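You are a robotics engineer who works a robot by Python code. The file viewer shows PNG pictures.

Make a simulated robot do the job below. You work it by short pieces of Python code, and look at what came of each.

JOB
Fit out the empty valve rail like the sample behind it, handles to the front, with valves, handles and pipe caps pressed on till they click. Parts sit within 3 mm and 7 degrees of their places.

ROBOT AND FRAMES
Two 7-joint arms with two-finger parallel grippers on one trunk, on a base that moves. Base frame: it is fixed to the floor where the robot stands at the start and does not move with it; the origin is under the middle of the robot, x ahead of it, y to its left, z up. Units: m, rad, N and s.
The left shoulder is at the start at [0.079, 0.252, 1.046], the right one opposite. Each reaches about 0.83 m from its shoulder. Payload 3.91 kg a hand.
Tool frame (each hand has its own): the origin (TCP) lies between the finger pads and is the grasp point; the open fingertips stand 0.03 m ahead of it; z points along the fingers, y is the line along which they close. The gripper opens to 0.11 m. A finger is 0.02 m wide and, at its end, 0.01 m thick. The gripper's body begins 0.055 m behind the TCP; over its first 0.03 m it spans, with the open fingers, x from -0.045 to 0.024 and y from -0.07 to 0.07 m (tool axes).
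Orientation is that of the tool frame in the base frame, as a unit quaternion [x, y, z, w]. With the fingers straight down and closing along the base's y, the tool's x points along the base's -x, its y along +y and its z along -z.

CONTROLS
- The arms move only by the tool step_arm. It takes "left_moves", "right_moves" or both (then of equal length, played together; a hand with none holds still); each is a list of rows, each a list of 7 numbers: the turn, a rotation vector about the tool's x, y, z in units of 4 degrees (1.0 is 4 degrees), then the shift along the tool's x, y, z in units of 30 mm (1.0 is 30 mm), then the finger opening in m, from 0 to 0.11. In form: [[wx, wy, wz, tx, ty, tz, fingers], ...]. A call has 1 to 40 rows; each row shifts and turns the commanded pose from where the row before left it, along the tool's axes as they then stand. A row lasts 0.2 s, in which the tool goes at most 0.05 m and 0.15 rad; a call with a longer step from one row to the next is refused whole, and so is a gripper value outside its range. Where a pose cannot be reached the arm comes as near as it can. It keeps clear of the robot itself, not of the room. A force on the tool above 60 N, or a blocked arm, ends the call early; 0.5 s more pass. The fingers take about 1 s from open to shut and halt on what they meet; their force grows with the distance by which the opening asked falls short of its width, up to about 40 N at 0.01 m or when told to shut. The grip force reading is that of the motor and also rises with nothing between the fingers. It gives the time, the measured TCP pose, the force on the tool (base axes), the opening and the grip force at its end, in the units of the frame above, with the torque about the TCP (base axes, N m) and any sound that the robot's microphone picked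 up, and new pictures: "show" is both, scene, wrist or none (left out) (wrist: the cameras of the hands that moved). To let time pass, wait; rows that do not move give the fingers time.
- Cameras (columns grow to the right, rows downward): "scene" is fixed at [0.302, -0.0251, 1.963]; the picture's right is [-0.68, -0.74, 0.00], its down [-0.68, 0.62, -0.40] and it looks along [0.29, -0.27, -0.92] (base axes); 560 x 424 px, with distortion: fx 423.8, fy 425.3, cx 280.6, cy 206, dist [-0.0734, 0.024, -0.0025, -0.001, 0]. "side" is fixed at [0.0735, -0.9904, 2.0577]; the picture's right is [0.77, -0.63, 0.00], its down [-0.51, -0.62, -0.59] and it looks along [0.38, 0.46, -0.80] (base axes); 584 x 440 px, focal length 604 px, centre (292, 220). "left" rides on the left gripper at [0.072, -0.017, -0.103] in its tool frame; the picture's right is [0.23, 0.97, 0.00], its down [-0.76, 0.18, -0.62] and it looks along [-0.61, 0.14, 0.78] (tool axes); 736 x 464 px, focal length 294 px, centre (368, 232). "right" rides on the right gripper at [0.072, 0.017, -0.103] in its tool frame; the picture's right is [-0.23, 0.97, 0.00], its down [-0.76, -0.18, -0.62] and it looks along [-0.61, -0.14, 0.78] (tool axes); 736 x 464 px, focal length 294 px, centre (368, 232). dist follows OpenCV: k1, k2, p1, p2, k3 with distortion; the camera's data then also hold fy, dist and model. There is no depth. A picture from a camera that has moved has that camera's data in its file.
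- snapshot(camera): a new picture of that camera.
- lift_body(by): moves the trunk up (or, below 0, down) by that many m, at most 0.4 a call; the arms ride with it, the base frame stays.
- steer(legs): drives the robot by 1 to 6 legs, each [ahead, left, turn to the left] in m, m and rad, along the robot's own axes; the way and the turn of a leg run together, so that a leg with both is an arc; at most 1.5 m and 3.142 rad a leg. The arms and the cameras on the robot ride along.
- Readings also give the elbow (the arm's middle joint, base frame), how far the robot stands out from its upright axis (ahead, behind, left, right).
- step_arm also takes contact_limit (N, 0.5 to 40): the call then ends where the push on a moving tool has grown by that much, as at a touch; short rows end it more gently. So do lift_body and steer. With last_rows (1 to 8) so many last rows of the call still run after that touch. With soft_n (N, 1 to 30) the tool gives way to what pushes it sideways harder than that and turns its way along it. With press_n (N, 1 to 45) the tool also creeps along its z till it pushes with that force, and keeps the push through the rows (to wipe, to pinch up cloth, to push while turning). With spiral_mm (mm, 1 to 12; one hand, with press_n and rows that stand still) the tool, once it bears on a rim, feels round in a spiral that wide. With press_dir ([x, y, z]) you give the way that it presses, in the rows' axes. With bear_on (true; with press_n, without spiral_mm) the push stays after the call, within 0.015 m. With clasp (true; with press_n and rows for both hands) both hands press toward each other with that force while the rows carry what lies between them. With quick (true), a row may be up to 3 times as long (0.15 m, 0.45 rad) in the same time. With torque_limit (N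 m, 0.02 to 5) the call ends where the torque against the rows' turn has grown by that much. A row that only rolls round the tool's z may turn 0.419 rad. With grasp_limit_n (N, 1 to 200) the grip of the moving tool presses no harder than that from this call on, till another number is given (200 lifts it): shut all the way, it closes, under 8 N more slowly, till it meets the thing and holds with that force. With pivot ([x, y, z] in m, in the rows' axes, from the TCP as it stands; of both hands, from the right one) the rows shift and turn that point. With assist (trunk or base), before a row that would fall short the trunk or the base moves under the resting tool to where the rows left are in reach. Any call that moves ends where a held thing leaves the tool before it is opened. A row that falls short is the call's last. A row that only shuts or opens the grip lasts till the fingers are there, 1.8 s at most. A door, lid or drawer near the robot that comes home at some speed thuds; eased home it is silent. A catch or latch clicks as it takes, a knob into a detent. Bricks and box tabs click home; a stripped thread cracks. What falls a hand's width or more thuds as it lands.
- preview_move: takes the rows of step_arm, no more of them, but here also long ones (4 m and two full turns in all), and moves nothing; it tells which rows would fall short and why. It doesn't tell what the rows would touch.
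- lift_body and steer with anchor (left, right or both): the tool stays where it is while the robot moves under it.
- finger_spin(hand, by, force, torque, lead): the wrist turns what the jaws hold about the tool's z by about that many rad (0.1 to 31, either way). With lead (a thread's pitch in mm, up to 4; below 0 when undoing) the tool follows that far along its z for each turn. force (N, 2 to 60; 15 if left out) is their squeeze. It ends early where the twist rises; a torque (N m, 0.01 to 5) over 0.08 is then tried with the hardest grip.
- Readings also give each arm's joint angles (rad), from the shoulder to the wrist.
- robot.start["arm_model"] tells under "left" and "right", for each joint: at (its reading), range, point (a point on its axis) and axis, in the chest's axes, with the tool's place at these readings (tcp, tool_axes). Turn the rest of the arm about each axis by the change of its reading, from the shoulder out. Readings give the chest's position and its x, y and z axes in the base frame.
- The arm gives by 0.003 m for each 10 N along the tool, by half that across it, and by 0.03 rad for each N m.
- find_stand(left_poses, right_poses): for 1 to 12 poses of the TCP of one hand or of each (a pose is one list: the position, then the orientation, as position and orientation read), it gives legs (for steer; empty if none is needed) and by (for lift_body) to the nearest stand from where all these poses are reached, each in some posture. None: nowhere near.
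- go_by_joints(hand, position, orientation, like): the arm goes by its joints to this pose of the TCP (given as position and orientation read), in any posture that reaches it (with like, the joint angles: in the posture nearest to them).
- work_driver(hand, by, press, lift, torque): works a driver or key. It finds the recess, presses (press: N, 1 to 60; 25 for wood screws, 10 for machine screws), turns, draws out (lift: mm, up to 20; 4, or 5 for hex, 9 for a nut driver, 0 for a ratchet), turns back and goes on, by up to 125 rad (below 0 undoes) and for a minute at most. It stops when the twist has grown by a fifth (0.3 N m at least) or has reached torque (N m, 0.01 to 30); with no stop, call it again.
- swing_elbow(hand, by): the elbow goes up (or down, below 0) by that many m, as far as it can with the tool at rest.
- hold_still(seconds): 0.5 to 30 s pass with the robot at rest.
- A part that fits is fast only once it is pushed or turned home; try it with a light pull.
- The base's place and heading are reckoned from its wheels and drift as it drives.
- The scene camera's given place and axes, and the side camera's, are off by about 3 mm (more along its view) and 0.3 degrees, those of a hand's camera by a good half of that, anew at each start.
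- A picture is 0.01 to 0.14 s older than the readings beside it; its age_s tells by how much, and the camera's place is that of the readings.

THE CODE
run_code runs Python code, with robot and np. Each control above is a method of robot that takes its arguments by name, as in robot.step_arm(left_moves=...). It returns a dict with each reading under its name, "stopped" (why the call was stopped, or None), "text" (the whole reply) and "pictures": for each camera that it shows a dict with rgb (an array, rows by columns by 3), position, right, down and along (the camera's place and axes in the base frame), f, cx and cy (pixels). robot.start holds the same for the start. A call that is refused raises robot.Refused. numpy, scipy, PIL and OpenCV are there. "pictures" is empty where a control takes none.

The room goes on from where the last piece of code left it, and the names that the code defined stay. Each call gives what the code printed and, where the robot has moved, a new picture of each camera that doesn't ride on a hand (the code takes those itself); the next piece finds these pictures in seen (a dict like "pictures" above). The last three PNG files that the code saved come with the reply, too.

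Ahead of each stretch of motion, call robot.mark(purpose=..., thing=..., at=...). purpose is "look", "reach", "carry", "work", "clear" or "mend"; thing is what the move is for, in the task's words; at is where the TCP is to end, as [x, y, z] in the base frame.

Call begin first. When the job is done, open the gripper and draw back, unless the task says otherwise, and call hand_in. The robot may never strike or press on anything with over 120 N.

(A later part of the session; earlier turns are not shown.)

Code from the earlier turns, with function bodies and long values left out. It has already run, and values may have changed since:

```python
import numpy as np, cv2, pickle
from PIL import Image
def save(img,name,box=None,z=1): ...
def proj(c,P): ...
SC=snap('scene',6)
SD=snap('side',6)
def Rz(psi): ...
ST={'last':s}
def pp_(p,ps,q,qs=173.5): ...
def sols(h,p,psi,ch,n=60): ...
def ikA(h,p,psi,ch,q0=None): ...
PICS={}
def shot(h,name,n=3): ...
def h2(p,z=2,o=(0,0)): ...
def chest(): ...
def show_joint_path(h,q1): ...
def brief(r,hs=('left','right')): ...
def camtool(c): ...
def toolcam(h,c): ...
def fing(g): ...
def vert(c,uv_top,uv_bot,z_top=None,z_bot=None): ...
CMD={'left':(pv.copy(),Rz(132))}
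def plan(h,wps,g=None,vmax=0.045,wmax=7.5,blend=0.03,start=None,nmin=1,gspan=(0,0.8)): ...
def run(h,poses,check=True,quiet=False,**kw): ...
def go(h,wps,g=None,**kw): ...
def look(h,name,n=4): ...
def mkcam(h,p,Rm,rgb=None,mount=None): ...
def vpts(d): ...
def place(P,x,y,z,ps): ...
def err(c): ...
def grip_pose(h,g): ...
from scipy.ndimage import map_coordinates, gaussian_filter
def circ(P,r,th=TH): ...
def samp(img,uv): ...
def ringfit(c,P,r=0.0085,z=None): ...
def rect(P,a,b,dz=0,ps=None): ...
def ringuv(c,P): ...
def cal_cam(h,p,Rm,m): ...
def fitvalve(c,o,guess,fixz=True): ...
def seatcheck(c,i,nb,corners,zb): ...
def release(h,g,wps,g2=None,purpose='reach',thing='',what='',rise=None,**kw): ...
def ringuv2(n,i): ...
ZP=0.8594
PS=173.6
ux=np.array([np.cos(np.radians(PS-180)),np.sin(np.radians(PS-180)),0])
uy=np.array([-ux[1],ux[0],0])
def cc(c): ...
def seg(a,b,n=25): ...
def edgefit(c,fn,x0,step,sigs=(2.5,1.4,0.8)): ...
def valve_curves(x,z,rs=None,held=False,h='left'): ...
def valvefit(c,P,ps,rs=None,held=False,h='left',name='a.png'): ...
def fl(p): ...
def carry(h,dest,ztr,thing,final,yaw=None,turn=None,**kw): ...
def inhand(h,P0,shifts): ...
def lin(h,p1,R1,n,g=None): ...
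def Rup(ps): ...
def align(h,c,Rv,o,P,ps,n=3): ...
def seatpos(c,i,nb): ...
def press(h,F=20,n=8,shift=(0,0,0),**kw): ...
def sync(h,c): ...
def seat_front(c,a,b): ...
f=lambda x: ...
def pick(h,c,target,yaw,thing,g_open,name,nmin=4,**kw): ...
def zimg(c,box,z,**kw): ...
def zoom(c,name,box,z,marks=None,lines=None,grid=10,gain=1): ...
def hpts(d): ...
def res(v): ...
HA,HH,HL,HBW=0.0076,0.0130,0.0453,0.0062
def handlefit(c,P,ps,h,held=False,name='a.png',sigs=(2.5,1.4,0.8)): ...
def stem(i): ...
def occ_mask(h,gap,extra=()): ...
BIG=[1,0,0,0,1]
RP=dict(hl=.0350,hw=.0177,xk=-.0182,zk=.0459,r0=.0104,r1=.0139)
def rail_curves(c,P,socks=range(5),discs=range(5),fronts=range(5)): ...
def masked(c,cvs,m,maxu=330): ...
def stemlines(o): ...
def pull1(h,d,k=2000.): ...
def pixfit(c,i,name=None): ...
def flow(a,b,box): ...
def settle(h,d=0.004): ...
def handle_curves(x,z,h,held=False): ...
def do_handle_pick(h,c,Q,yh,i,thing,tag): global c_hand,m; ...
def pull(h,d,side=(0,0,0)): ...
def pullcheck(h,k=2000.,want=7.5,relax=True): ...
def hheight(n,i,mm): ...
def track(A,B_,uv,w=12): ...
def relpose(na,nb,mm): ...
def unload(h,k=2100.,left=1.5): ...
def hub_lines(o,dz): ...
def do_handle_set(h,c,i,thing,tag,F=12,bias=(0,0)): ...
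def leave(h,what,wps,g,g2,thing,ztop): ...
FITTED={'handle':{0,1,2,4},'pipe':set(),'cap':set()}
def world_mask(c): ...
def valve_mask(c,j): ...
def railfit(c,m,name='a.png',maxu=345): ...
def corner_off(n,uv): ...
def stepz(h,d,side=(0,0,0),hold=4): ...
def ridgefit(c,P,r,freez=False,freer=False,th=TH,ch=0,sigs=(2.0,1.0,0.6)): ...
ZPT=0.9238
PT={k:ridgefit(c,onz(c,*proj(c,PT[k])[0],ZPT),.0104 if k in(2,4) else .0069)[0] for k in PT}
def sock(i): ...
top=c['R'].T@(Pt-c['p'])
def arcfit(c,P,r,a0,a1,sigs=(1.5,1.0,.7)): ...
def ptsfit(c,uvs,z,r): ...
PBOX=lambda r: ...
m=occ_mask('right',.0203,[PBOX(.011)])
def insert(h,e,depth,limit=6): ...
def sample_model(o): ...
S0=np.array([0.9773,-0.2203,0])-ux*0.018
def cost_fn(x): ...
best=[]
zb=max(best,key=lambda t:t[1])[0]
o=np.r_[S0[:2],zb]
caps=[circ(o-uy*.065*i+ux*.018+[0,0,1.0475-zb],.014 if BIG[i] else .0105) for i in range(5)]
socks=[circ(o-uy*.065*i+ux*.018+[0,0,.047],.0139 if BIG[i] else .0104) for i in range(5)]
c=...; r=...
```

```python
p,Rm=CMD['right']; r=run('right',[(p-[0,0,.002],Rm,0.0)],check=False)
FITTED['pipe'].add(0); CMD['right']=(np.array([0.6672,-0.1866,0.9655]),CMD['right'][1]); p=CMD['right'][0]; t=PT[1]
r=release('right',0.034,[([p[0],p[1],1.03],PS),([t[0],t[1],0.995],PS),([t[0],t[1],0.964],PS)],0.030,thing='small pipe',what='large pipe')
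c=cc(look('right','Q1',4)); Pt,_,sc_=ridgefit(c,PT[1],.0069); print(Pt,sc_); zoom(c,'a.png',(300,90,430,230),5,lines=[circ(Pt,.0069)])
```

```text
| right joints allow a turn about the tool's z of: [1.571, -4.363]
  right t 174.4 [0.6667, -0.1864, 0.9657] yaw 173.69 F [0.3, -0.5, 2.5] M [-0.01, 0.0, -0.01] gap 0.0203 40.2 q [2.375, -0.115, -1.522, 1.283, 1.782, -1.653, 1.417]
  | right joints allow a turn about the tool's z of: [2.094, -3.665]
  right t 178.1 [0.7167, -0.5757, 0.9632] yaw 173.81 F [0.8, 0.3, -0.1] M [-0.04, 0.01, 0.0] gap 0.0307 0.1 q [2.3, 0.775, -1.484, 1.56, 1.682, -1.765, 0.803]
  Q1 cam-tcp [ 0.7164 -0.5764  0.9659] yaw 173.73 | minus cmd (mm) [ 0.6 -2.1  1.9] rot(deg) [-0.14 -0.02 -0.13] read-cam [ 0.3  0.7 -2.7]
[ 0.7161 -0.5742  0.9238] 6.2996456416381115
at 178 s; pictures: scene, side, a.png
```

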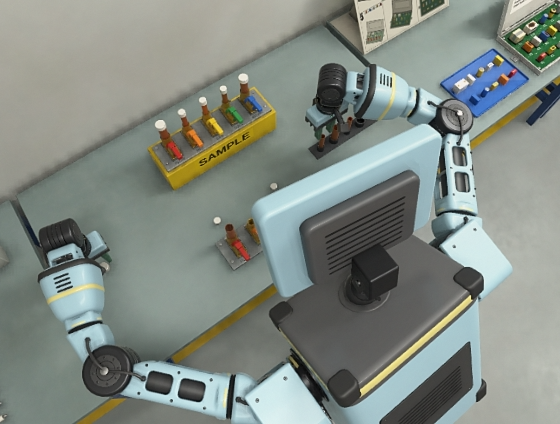

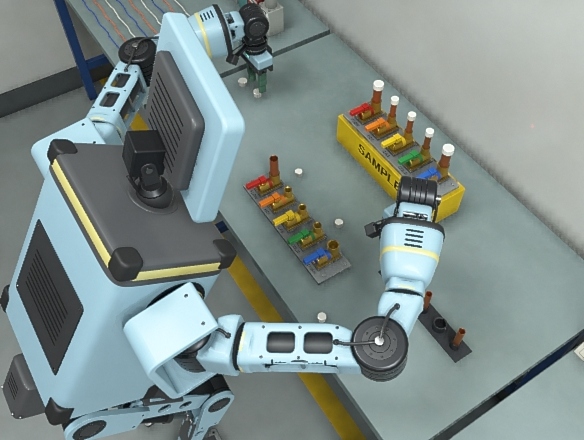

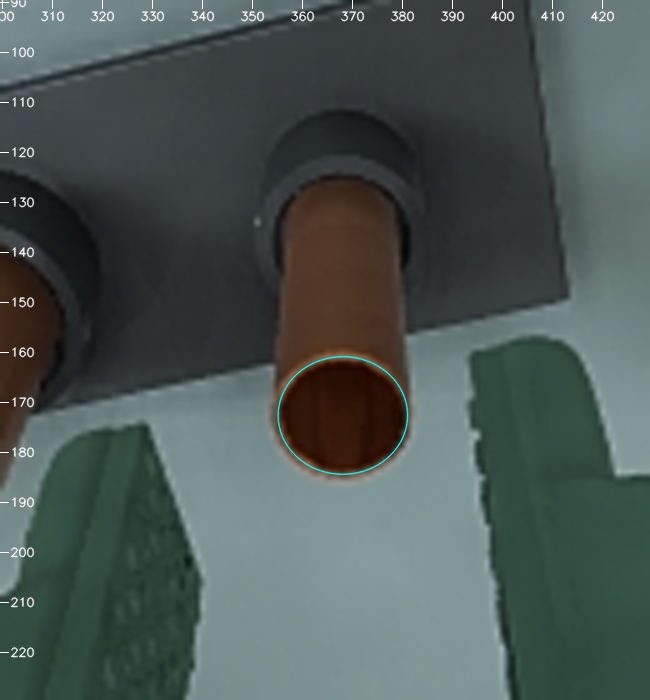

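```python
def pipe_carry(c,Pt,i,tag,bias=-0.002):
    global m,top
    big=BIG[i]; thing='large pipe' if big else 'small pipe'; ro=.011 if big else .0075
    sync('right',c)
    c=pick('right',c,[Pt[0],Pt[1],0.930],PS,thing,0.034 if big else 0.028,tag+'2')
    g=ST['last']['right_finger_gap']; assert abs(g-2*ro)<0.003
    Pt,_,sc_=ridgefit(c,np.r_[c['p'][:2],ZPT],ro-.0006,th=np.r_[np.linspace(2.2,4.0,20),np.linspace(-.9,.5,14)]); top=c['R'].T@(Pt-c['p']); print('top in tool',top*1000,sc_)
    d=sock(i)-Rz(PS)@np.array([top[0],0,top[2]+0.070])
    carry('right',d+uy*bias+[0,0,0.008],1.014,thing,d-[0,0,.015])
    m=occ_mask('right',g,[PBOX(ro)])
    return cc(look('right',tag+'3',4))
def pipe_measure(c,i):
    ro=.011 if BIG[i] else .0075; dS=railfit(c,m,None)
    pb=c['p']+c['R']@[top[0],0,top[2]+0.070]; pb2,l1=arcfit(c,pb,ro,115,235); sk=sock(i)+dS+ux*0.0008
    print('pipe bottom predicted',pb,'by arc',pb2,'socket by rail',sk)
    u=proj(c,sk)[0].astype(int); b=(u[0]-32,u[1]-32,u[0]+32,u[1]+25)
    Image.fromarray(np.hstack([zimg(c,b,11,grid=5,gain=1.4),zimg(c,b,11,grid=0,gain=1.4,lines=[l1,circ(sk,RP['r1'] if BIG[i] else RP['r0'])])])).save('a.png')
    e=sk-pb2; print('pipe to socket',(e@ux*1000).round(2),(e@uy*1000).round(2),(-e[2]*1000).round(1)); return e
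c=pipe_carry(c,Pt,1,'Q'); e=pipe_measure(c,1)
```

```text
| right joints allow a turn about the tool's z of: [2.094, -3.84]
  right t 179.7 [0.7151, -0.575, 0.93] yaw 173.69 F [-0.3, -1.3, 0.0] M [-0.03, 0.01, 0.02] gap 0.0134 39.6 q [2.278, 0.789, -1.536, 1.595, 1.665, -1.691, 0.817]
  Q2 cam-tcp [ 0.7156 -0.5734  0.9298] yaw 173.62 | minus cmd (mm) [-0.5  0.8 -0.2] rot(deg) [-0.01 -0.01 -0.15] read-cam [-0.5 -1.6  0.2]
top in tool [-1.8614 -0.7325  6.109 ] 3.399418636763946
  | right joints allow a turn about the tool's z of: [1.571, -4.363]
  right t 182.6 [0.6557, -0.2512, 0.9878] yaw 173.69 F [-0.3, -0.7, -0.7] M [0.07, 0.0, 0.03] gap 0.0134 39.9 q [2.381, 0.082, -1.473, 1.501, 1.798, -1.7, 1.449]
  Q3 cam-tcp [ 0.6561 -0.2512  0.9885] yaw 173.73 | minus cmd (mm) [-1.7  0.7 -1. ] rot(deg) [-0.07  0.06 -0.13] read-cam [-0.4  0.  -0.7]
  rail shift ux,uy,z (mm) [-0.41  0.45  2.45] score 4.57
pipe bottom predicted [ 0.6577 -0.2513  0.912 ] by arc [ 0.6567 -0.2514  0.912 ] socket by rail [ 0.6603 -0.2498  0.9078]
pipe to socket 3.36 1.95 4.2
at 183 s; pictures: scene, side, a.png
```

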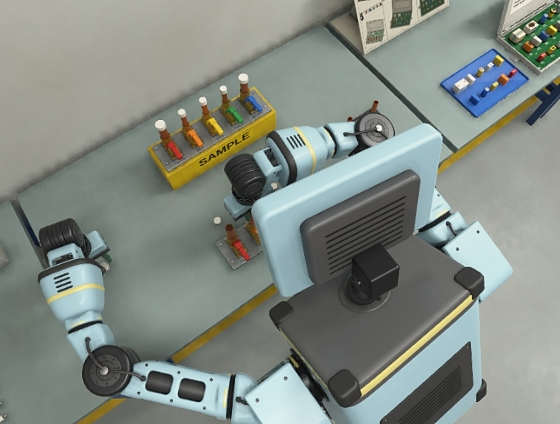

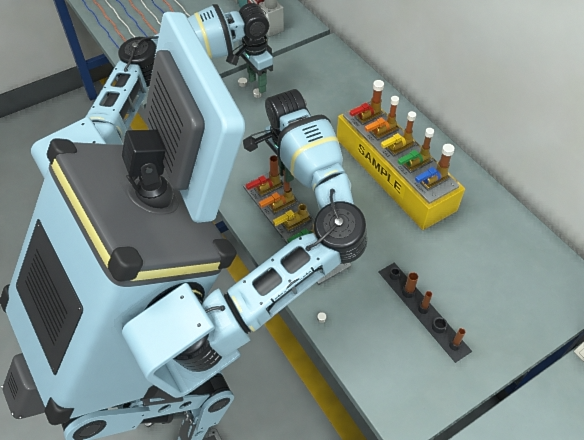

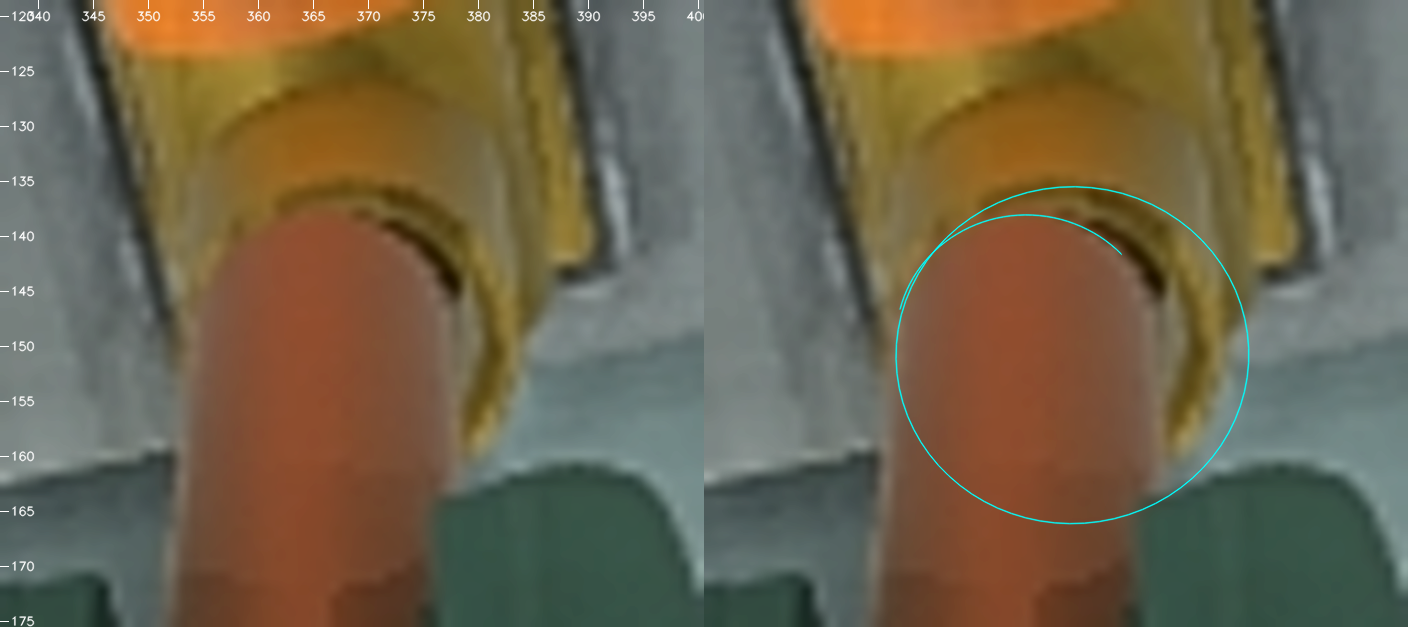

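```python
sk,res_=ptsfit(c,[(352,149),(356,140),(362,135.8),(368.5,134.8),(376,137.2),(381.5,142.5),(384,150),(382.5,157)],0.9074,.0104); print(sk,res_)
e2=sk-np.array([0.6567,-0.2514,0.912]); print(e2@ux*1000,e2@uy*1000)
def pipe_lines(c,x,ro): return [circ(c['p']+c['R']@[x,0,top[2]],ro),circ(c['p']+c['R']@[x,0,top[2]+.07],ro)]
Image.fromarray(np.hstack([zimg(c,(335,125,395,240),8,gain=1.5,lines=l) for l in ([],pipe_lines(c,-0.0008,.0075))])).save('a.png')
```

```text
[ 0.6597 -0.251   0.9074] [-0.03  0.    0.12  0.09 -0.1  -0.12  0.05  0.13]
2.9049584626995753 0.7175664204697575
at 183 s; pictures: a.png
```

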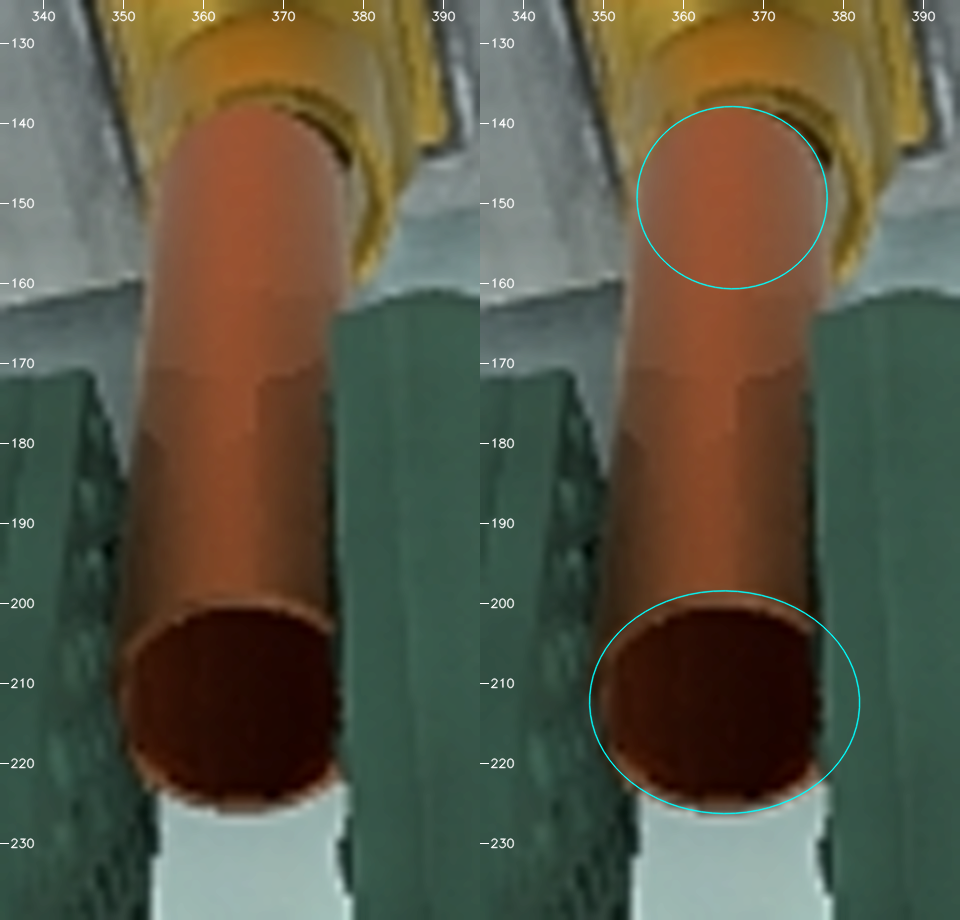

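```python
def pipe_set(e,i,tag):
    r=insert('right',np.r_[e[:2],-0.001],0.020)
    c=cc(look('right',tag+'4',3)); zt=c['p'][2]-top[2]; print('pipe top above plate %.1f'%((zt-ZP)*1000))
    return c,(zt-ZP<0.1035)
def next_pipe(i,k,tag):
    FITTED['pipe'].add(i); p=CMD['right'][0]; t=PT[k]; big=k in (2,4)
    r=release('right',0.034 if BIG[i] else 0.028,[([p[0],p[1],1.03],PS),([t[0],t[1],0.995],PS),([t[0],t[1]+0.001,0.964],PS)],0.036 if big else 0.030,thing='large pipe' if big else 'small pipe',what='pipe')
    c=cc(look('right',tag+'1',4)); ro=.0104 if big else .0069
    Pt,_,sc_=ridgefit(c,PT[k],ro); print(Pt,sc_); zoom(c,'b.png',(320,100,410,210),5,lines=[circ(Pt,ro)]); return c,Pt
c,ok=pipe_set(ux*0.0029+uy*0.0008,1,'Q'); zoom(c,'a.png',(325,100,405,240),5,gain=1.3); print(ok,ST['last'].get('heard'))
if ok: c,Pt=next_pipe(1,3,'R')
```

```text
STOPPED: stopped in row 9 (right hand): the force on the tool changed by as much as was asked; the commanded pose now lies on the row's line, as far along as the tool got
  | right joints allow a turn about the tool's z of: [1.571, -4.363] / heard: snap / stopped in row 9 (right hand): the force on the tool changed by as much as was asked; the commanded pose now lies on the row's line, as far along as the tool got
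  right t 185.9 [0.6605, -0.251, 0.9657] yaw 173.69 F [0.3, -0.7, 0.4] M [0.01, 0.0, 0.02] gap 0.0134 40.2 q [2.372, 0.086, -1.515, 1.508, 1.789, -1.656, 1.442]
  Q4 cam-tcp [ 0.6601 -0.2501  0.9672] yaw 173.61 | minus cmd (mm) [-0.6  1.4  1.5] rot(deg) [-0.11  0.03 -0.01] read-cam [ 0.4 -0.9 -1.5]
pipe top above plate 101.0
True snap
  | right joints allow a turn about the tool's z of: [2.443, -3.491]
  right t 189.8 [0.703, -0.6754, 0.9655] yaw 173.81 F [-0.3, 0.4, 0.2] M [0.01, 0.0, 0.02] gap 0.0297 0.1 q [2.306, 0.946, -1.477, 1.499, 1.653, -1.799, 0.569]
  R1 cam-tcp [ 0.7039 -0.6759  0.9667] yaw 173.78 | minus cmd (mm) [-0.1  0.9  2.7] rot(deg) [-0.17  0.16 -0.18] read-cam [-0.9  0.5 -1.2]
[ 0.7044 -0.6775  0.9238] 6.534823399551651
at 190 s; pictures: scene, side, a.png, b.png
```

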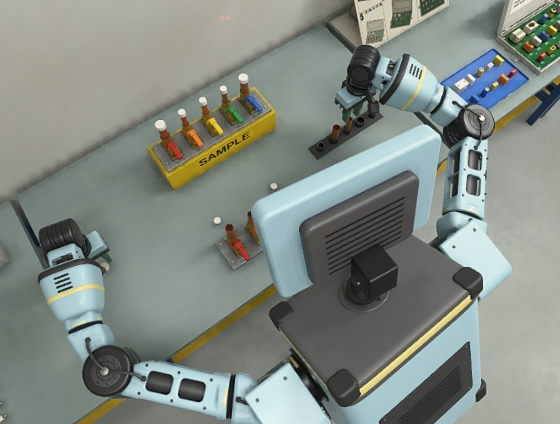

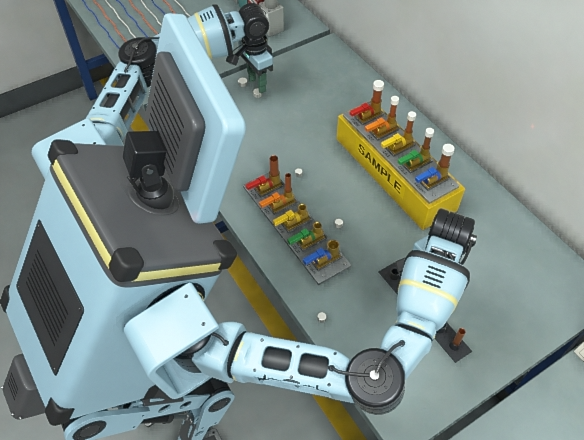

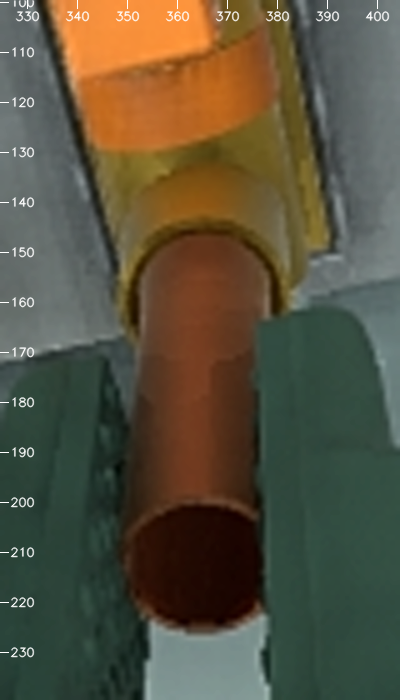

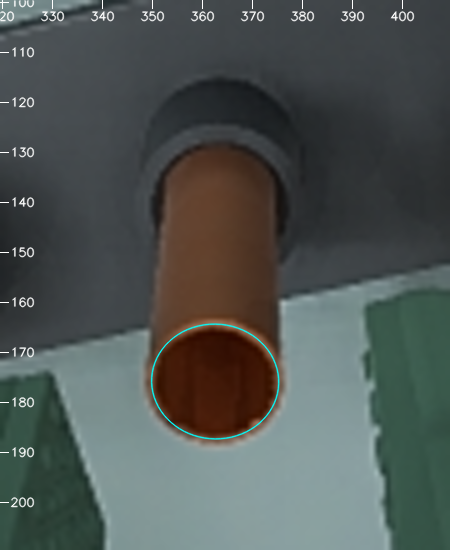

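```python
def pipe_carry(c,Pt,i,tag,bias=-0.001):
    global m,top
    big=BIG[i]; thing='large pipe' if big else 'small pipe'; ro=.011 if big else .0075
    sync('right',c)
    c=pick('right',c,[Pt[0],Pt[1],0.930],PS,thing,0.034 if big else 0.028,tag+'2')
    g=ST['last']['right_finger_gap']; assert abs(g-2*ro)<0.003
    th=np.radians(np.linspace(-45,25,30)); P0=np.r_[c['p'][:2],ZPT]
    x,_=edgefit(c,lambda x:[circ(P0+ux*x[0],ro,th)],[0],[.0006],(1.5,1,.7)); top=c['R'].T@(P0+ux*x[0]-c['p']); print('top in tool',top*1000)
    d=sock(i)-Rz(PS)@np.array([top[0],0,top[2]+0.070])
    carry('right',d+uy*bias+ux*0.001+[0,0,0.008],1.014,thing,d-[0,0,.015])
    m=occ_mask('right',g,[PBOX(ro)])
    return cc(look('right',tag+'3',4))
c=pipe_carry(c,Pt,2,'R'); e=pipe_measure(c,2)
```

```text
| right joints allow a turn about the tool's z of: [2.443, -3.491]
  right t 191.4 [0.7046, -0.6776, 0.9266] yaw 173.35 F [0.8, 0.0, -0.1] M [0.0, -0.03, 0.01] gap 0.0139 39.9 q [2.248, 0.967, -1.511, 1.527, 1.627, -1.716, 0.578]
  R2 cam-tcp [ 0.7047 -0.6782  0.9292] yaw 173.13 | minus cmd (mm) [ 0.3 -0.7 -0.8] rot(deg) [-0.15  0.09  0.28] read-cam [-0.1  0.6 -2.6]
top in tool [ 0.2586 -0.0133  4.1231]
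  | right joints allow a turn about the tool's z of: [1.92, -4.363]
  right t 194.5 [0.6533, -0.3151, 0.9843] yaw 173.69 F [-0.3, -0.3, -0.2] M [-0.02, -0.02, 0.01] gap 0.0139 39.8 q [2.382, 0.264, -1.47, 1.649, 1.81, -1.712, 1.417]
  R3 cam-tcp [ 0.6533 -0.3152  0.9862] yaw 173.64 | minus cmd (mm) [-0.4  0.7 -1.3] rot(deg) [-0.02  0.16 -0.04] read-cam [ 0.   0.1 -1.9]
  rail shift ux,uy,z (mm) [0.8  1.47 1.37] score 4.10
pipe bottom predicted [ 0.6528 -0.3151  0.9111] by arc [ 0.6534 -0.3152  0.9111] socket by rail [ 0.6544 -0.3135  0.9068]
pipe to socket 0.78 1.82 4.4
at 194 s; pictures: scene, side, a.png
```

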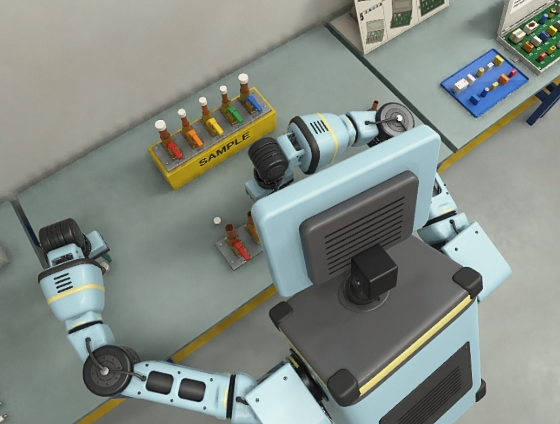

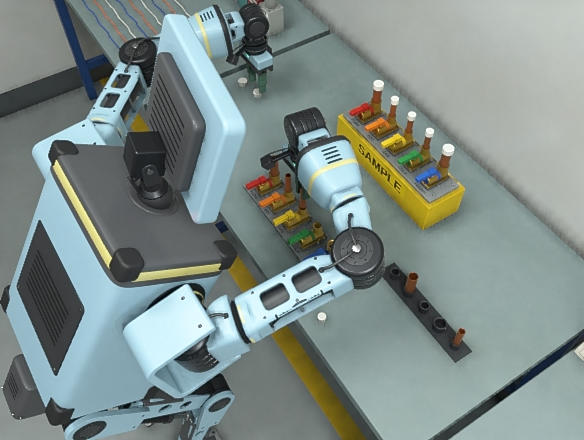

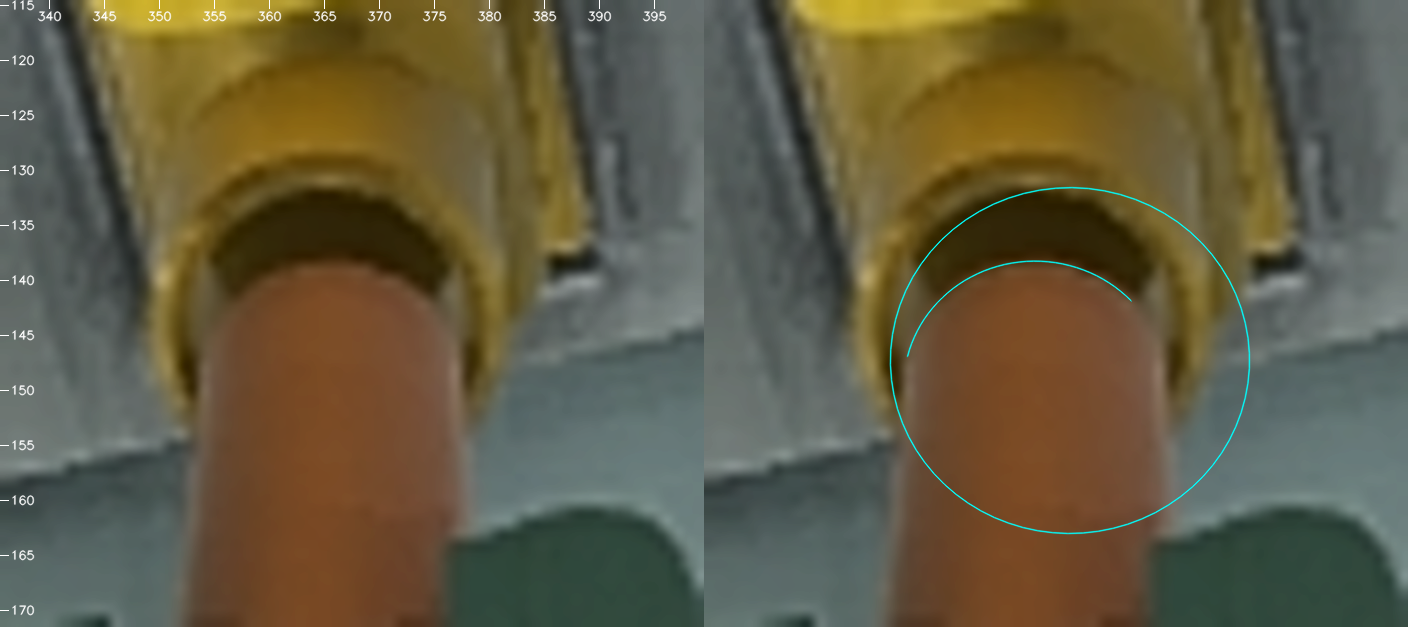

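```python
def pipe_e(c,pts,i):
    ro=.011 if BIG[i] else .0075
    pb=c['p']+c['R']@[top[0],0,top[2]+0.070]; pb2,_=arcfit(c,pb,ro,115,235)
    sk,res_=ptsfit(c,pts,0.9074,RP['r1'] if BIG[i] else RP['r0']); e=sk-pb2; print(sk,res_,'pipe to socket',(e@ux*1000).round(2),(e@uy*1000).round(2)); return e
e=pipe_e(c,[(349,144),(352,135.5),(358,130),(365.3,128.3),(373,130.3),(379,136),(381.7,144)],2)
c,ok=pipe_set(e,2,'R'); zoom(c,'a.png',(325,100,405,240),5,gain=1.3); print(ok,ST['last'].get('heard'))
if ok: c,Pt=next_pipe(2,5,'S')
```

```text
[ 0.6517 -0.3148  0.9074] [-0.08 -0.17  0.07  0.11  0.03 -0.15 -0.08] pipe to socket -1.74 0.19
STOPPED: stopped in row 9 (right hand): the force on the tool changed by as much as was asked; the commanded pose now lies on the row's line, as far along as the tool got
  | right joints allow a turn about the tool's z of: [1.571, -4.363] / heard: snap / stopped in row 9 (right hand): the force on the tool changed by as much as was asked; the commanded pose now lies on the row's line, as far along as the tool got
  right t 197.6 [0.6528, -0.3157, 0.9652] yaw 173.69 F [0.9, 0.0, 0.8] M [0.05, -0.06, 0.01] gap 0.0139 40.2 q [2.354, 0.276, -1.501, 1.682, 1.784, -1.674, 1.428]
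  R4 cam-tcp [ 0.6525 -0.3152  0.9648] yaw 173.57 | minus cmd (mm) [ 0.4  0.3 -0.4] rot(deg) [ 0.09 -0.02  0.03] read-cam [ 0.3 -0.5  0.4]
pipe top above plate 101.5
True snap
  | right joints allow a turn about the tool's z of: [2.618, -3.142]
  right t 201.5 [0.6928, -0.7817, 0.9638] yaw 173.81 F [0.3, -0.1, 0.2] M [-0.01, -0.01, 0.0] gap 0.0294 0.1 q [2.356, 1.052, -1.55, 1.316, 1.62, -1.787, 0.271]
  S1 cam-tcp [ 0.692  -0.7799  0.9653] yaw 173.79 | minus cmd (mm) [-0.2  0.6  1.3] rot(deg) [-0.09 -0.31 -0.19] read-cam [ 0.8 -1.8 -1.5]
[ 0.6922 -0.7797  0.9238] 7.635725063623288
at 202 s; pictures: scene, side, a.png, b.png
```

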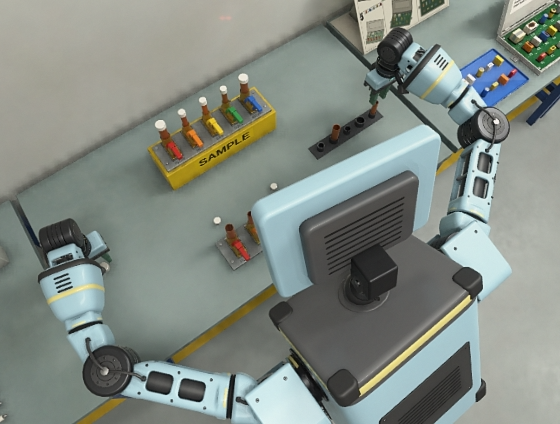

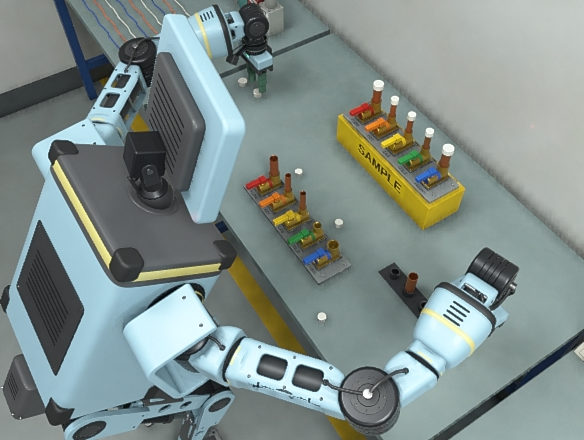

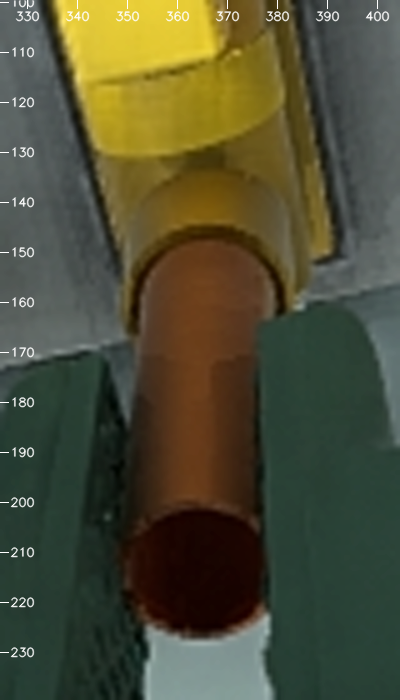

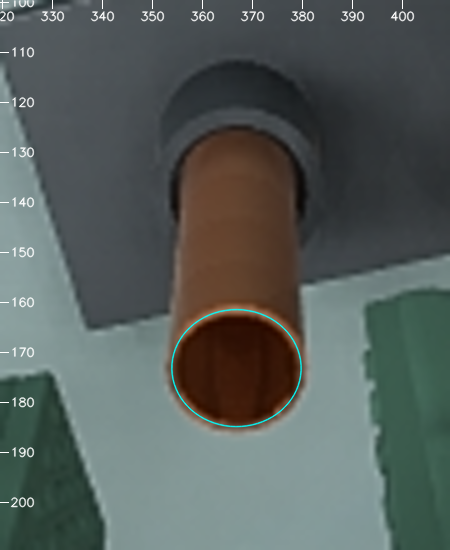

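```python
print(c['p'], PICS['S1']['ctcp'])
c=pipe_carry(c,Pt,3,'S'); e=pipe_measure(c,3)
```

```text
[ 0.6924 -0.7808  0.9645] [ 0.692  -0.7799  0.9653]
  | right joints allow a turn about the tool's z of: [2.618, -3.142]
  right t 203.2 [0.693, -0.78, 0.9288] yaw 173.35 F [-1.4, -0.5, 1.6] M [0.0, 0.02, 0.03] gap 0.0135 40.5 q [2.304, 1.072, -1.583, 1.353, 1.614, -1.709, 0.291]
  S2 cam-tcp [ 0.6926 -0.7794  0.9307] yaw 173.35 | minus cmd (mm) [0.4 0.3 0.7] rot(deg) [ 0.05 -0.11  0.06] read-cam [ 0.4 -0.6 -1.9]
top in tool [-0.2069  0.0059  5.9745]
  | right joints allow a turn about the tool's z of: [1.92, -4.363]
  right t 206.3 [0.647, -0.3811, 0.9884] yaw 173.35 F [0.1, -0.1, 0.2] M [-0.01, 0.01, -0.02] gap 0.0135 39.2 q [2.428, 0.456, -1.524, 1.78, 1.852, -1.684, 1.354]
  S3 cam-tcp [ 0.6461 -0.3805  0.9893] yaw 173.37 | minus cmd (mm) [ 0.1 -0.  -0.1] rot(deg) [ 0.04 -0.15  0.23] read-cam [ 0.9 -0.6 -0.9]
  rail shift ux,uy,z (mm) [0.09 1.16 1.26] score 4.07
pipe bottom predicted [ 0.647  -0.3809  0.9129] by arc [ 0.6471 -0.3808  0.9129] socket by rail [ 0.6464 -0.3783  0.9067]
pipe to socket -0.95 2.38 6.2
at 206 s; pictures: scene, side, a.png
```

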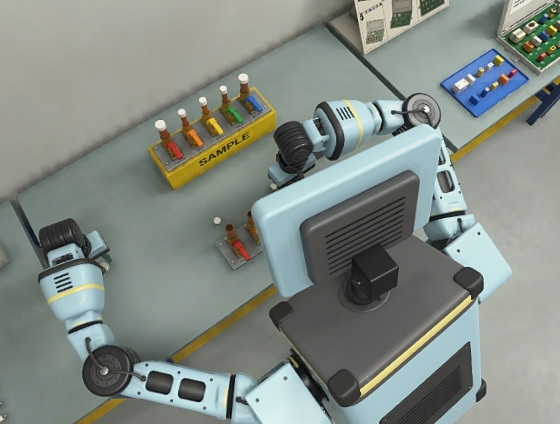

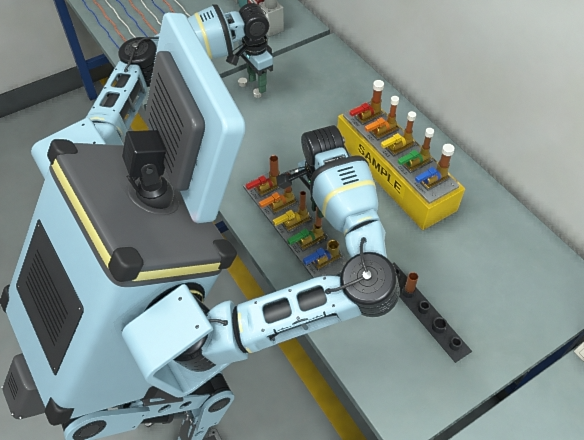

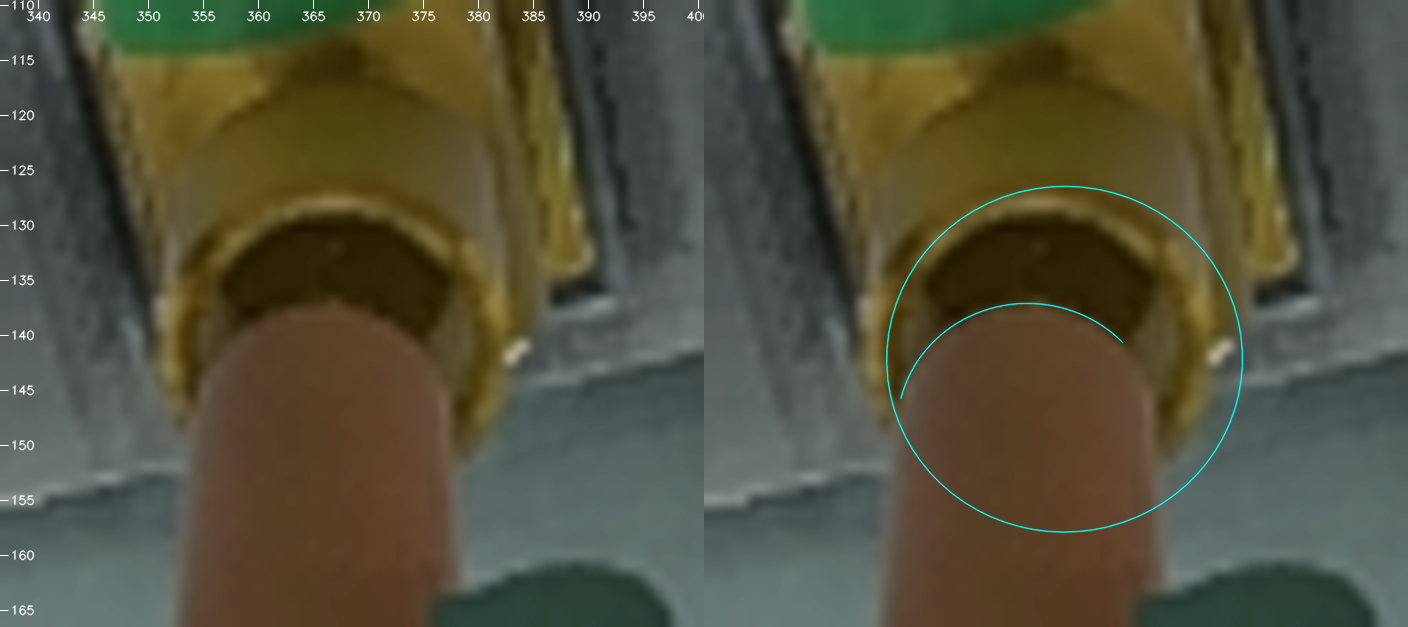

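```python
e=pipe_e(c,[(350.7,140),(352.2,146.5),(353,133.5),(359,128.2),(367,126.3),(375,128.5),(380.5,133.5),(383,140),(381.3,147.5)],3)
print(e)
```

```text
[ 0.6454 -0.3796  0.9074] [ 0.01 -0.55  0.03 -0.08 -0.12 -0.13 -0.05  0.01 -0.47] pipe to socket -1.75 0.97
[-0.0016  0.0012 -0.0055]
at 206 s; pictures: none, as the robot has not moved
```

```python
c,ok=pipe_set(e,3,'S'); print(ok)
```

```text
STOPPED: stopped in row 9 (right hand): the force on the tool changed by as much as was asked; the commanded pose now lies on the row's line, as far along as the tool got
  | right joints allow a turn about the tool's z of: [1.92, -4.363] / heard: snap / stopped in row 9 (right hand): the force on the tool changed by as much as was asked; the commanded pose now lies on the row's line, as far along as the tool got
  right t 209.4 [0.6438, -0.3787, 0.9664] yaw 173.35 F [1.4, -1.3, 1.3] M [-0.07, -0.08, -0.01] gap 0.0135 40.3 q [2.389, 0.463, -1.539, 1.819, 1.806, -1.653, 1.379]
  S4 cam-tcp [ 0.6442 -0.3782  0.9665] yaw 173.38 | minus cmd (mm) [-0.2  1.1  0.1] rot(deg) [ 0.18 -0.4   0.22] read-cam [-0.4 -0.5 -0.1]
pipe top above plate 101.1
True
at 209 s; pictures: scene, side
```

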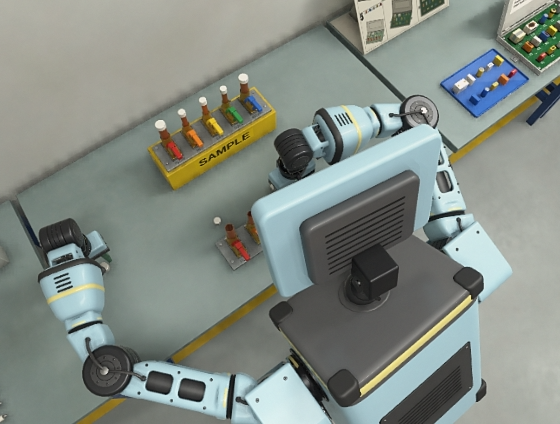

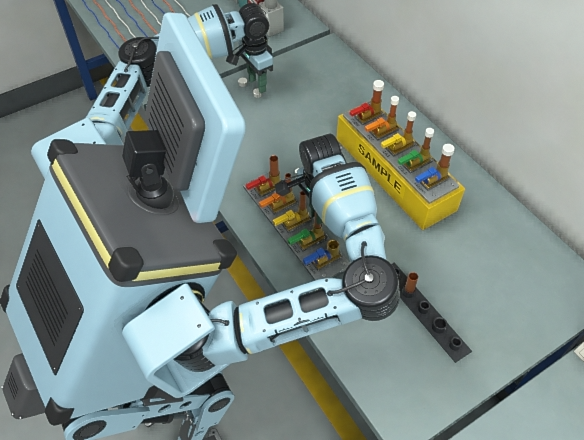

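```python
c,Pt=next_pipe(3,2,'T')
```

```text
| right joints allow a turn about the tool's z of: [2.269, -3.665]
  right t 212.5 [0.7097, -0.6239, 0.9635] yaw 173.81 F [-0.2, 0.0, 0.0] M [0.0, 0.01, 0.02] gap 0.0356 0.1 q [2.353, 0.871, -1.552, 1.552, 1.696, -1.747, 0.695]
  T1 cam-tcp [ 0.7102 -0.6249  0.9652] yaw 173.84 | minus cmd (mm) [0.5 0.2 1.2] rot(deg) [ 0.08 -0.28 -0.24] read-cam [-0.5  1.  -1.7]
[ 0.7107 -0.6253  0.9238] 8.595460521617614
at 213 s; pictures: scene, side, b.png
```

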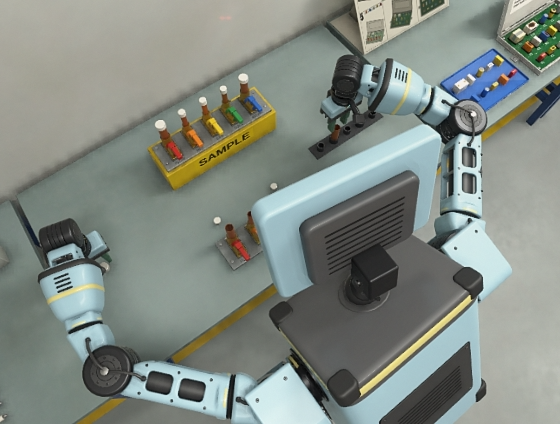

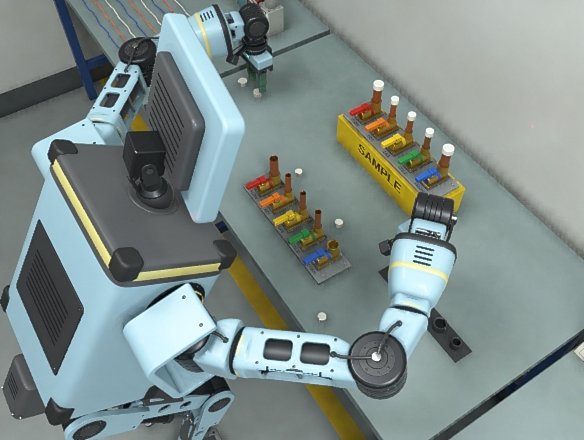

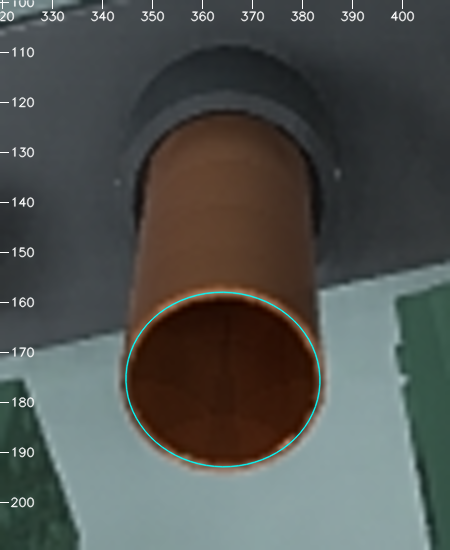

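```python
c=pipe_carry(c,Pt,4,'T',bias=0.0); e=pipe_measure(c,4)
```

```text
| right joints allow a turn about the tool's z of: [2.269, -3.665]
  right t 214.1 [0.71, -0.6259, 0.9285] yaw 173.23 F [-0.5, -0.6, 0.9] M [-0.01, -0.01, -0.03] gap 0.0204 40.2 q [2.288, 0.883, -1.56, 1.576, 1.658, -1.688, 0.709]
  T2 cam-tcp [ 0.7096 -0.6252  0.929 ] yaw 173.24 | minus cmd (mm) [-1.1  0.1 -1. ] rot(deg) [ 0.13 -0.03  0.12] read-cam [ 0.4 -0.7 -0.5]
top in tool [0.8956 0.0055 4.9365]
  | right joints allow a turn about the tool's z of: [1.745, -4.189]
  right t 216.3 [0.6384, -0.4439, 0.9876] yaw 173.81 F [0.2, -0.2, -0.3] M [0.0, -0.01, 0.01] gap 0.0202 40.0 q [2.398, 0.635, -1.496, 1.871, 1.834, -1.723, 1.267]
  T3 cam-tcp [ 0.639  -0.4448  0.988 ] yaw 173.71 | minus cmd (mm) [-1.  -0.6 -0.3] rot(deg) [ 0.01  0.07 -0.11] read-cam [-0.6  0.9 -0.4]
  rail shift ux,uy,z (mm) [1.13 1.61 0.53] score 4.05
pipe bottom predicted [ 0.6377 -0.4442  0.9129] by arc [ 0.6381 -0.4447  0.9129] socket by rail [ 0.6402 -0.4426  0.9059]
pipe to socket 1.86 2.35 6.9
at 216 s; pictures: scene, side, a.png
```

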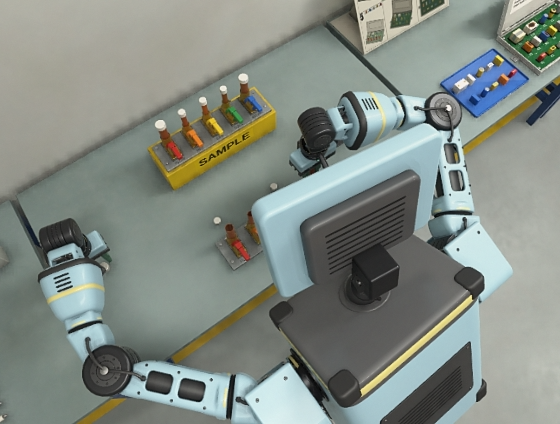

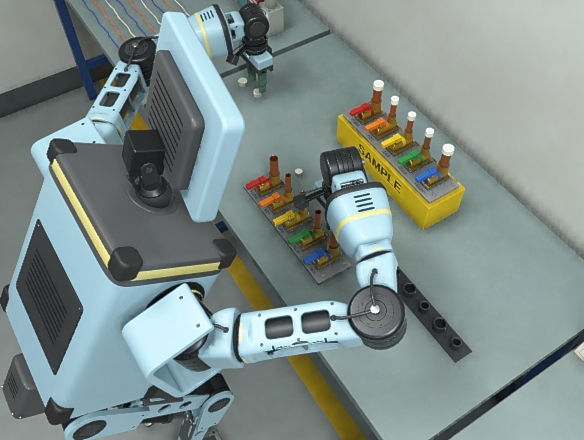

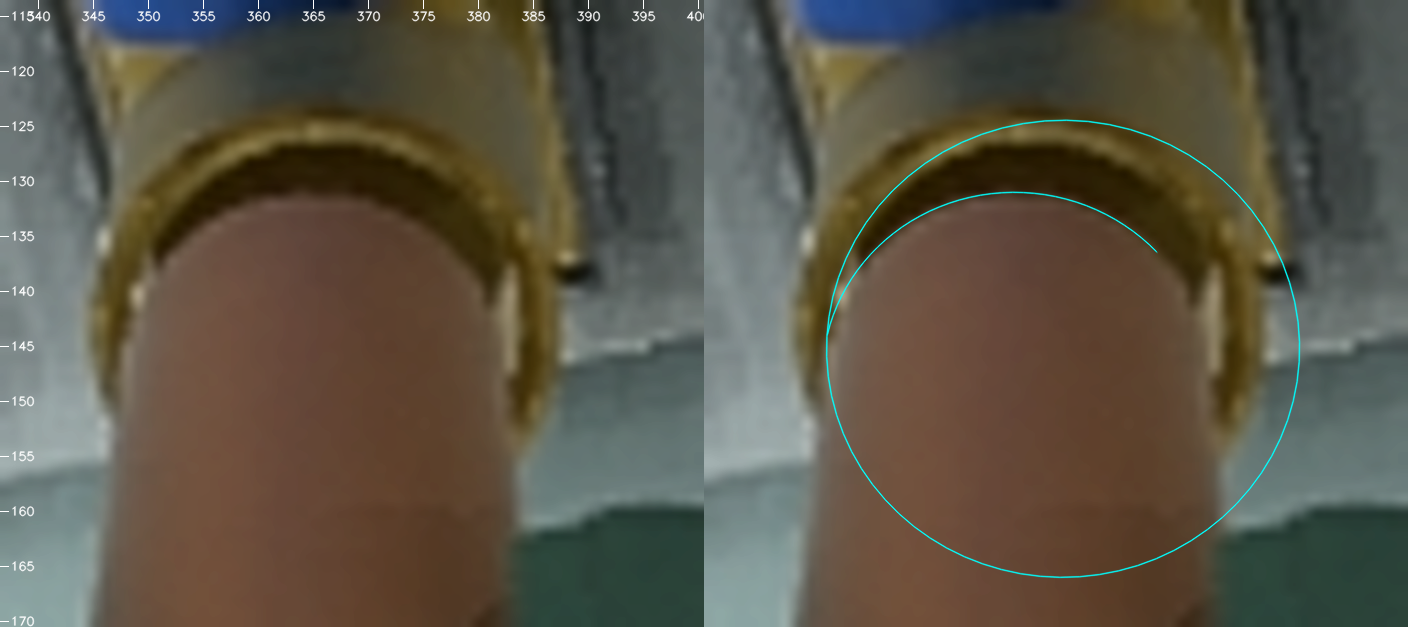

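```python
e=pipe_e(c,[(344.4,143),(346,150.5),(347.3,133),(355,125.7),(365.5,122.8),(376,125.5),(384.3,133),(387.5,144),(385.5,153)],4)
assert np.linalg.norm(e[:2])<0.002
c,ok=pipe_set(e,4,'T'); print(ok)
```

```text
[ 0.6382 -0.444   0.9074] [-0.07 -0.38  0.03  0.    0.03 -0.13 -0.13 -0.16 -0.1 ] pipe to socket 0.01 0.71
STOPPED: stopped in row 9 (right hand): the force on the tool changed by as much as was asked; the commanded pose now lies on the row's line, as far along as the tool got
  | right joints allow a turn about the tool's z of: [1.745, -4.189] / heard: snap / stopped in row 9 (right hand): the force on the tool changed by as much as was asked; the commanded pose now lies on the row's line, as far along as the tool got
  right t 219.4 [0.6388, -0.4431, 0.9644] yaw 173.81 F [-0.8, 0.1, 0.7] M [0.0, 0.03, -0.02] gap 0.0202 39.9 q [2.356, 0.642, -1.511, 1.895, 1.792, -1.693, 1.272]
  T4 cam-tcp [ 0.6382 -0.4445  0.9672] yaw 173.69 | minus cmd (mm) [-1.9 -1.   2.8] rot(deg) [-0.06  0.06 -0.09] read-cam [ 0.6  1.4 -2.8]
pipe top above plate 101.5
True
at 219 s; pictures: scene, side
```

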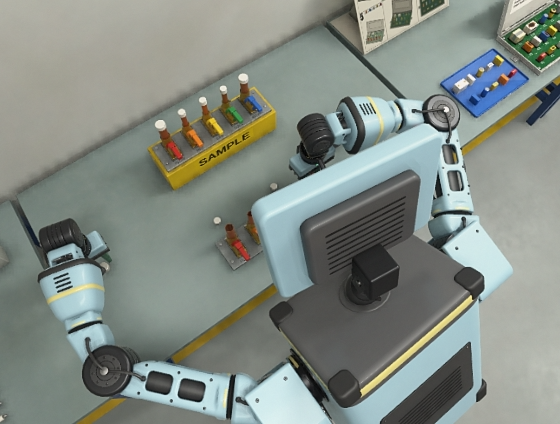

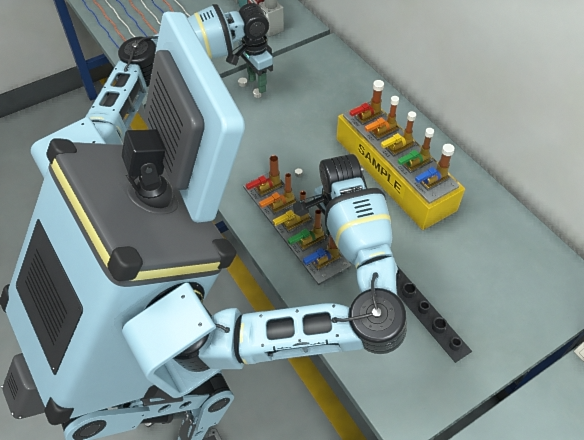

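```python
FITTED['pipe'].add(4); sync('right',c); p=CMD['right'][0]
PM={3:np.array([0.6443,-0.3790]),4:np.array([0.6382,-0.4442])}
r=release('right',0.034,[([p[0],p[1],1.025],PS),([0.714,-0.380,1.005],PS),([0.714,-0.380,0.915],PS)],0.040,thing='small pipe cap',what='pipe')
c=cc(look('right','U1',4))
u=proj(c,np.array([0.714,-0.380,0.862]))[0].astype(int); print(u)
zoom(c,'a.png',(u[0]-40,u[1]-35,u[0]+40,u[1]+35),10,grid=5)
save(c,'b.png') if False else Image.fromarray(c['rgb'].astype(np.uint8)).save('b.png')
```

```text
| right joints allow a turn about the tool's z of: [1.745, -4.189]
  right t 222.1 [0.7165, -0.3794, 0.9148] yaw 173.81 F [-0.7, 0.4, -1.2] M [0.0, 0.02, 0.03] gap 0.0396 0.0 q [2.286, 0.368, -1.588, 1.545, 1.696, -1.607, 1.178]
  U1 cam-tcp [ 0.7151 -0.379   0.9168] yaw 173.72 | minus cmd (mm) [1.1 1.  1.8] rot(deg) [ 0.12  0.05 -0.12] read-cam [ 1.4 -0.4 -2. ]
[363 161]
at 222 s; pictures: scene, side, a.png, b.png
```

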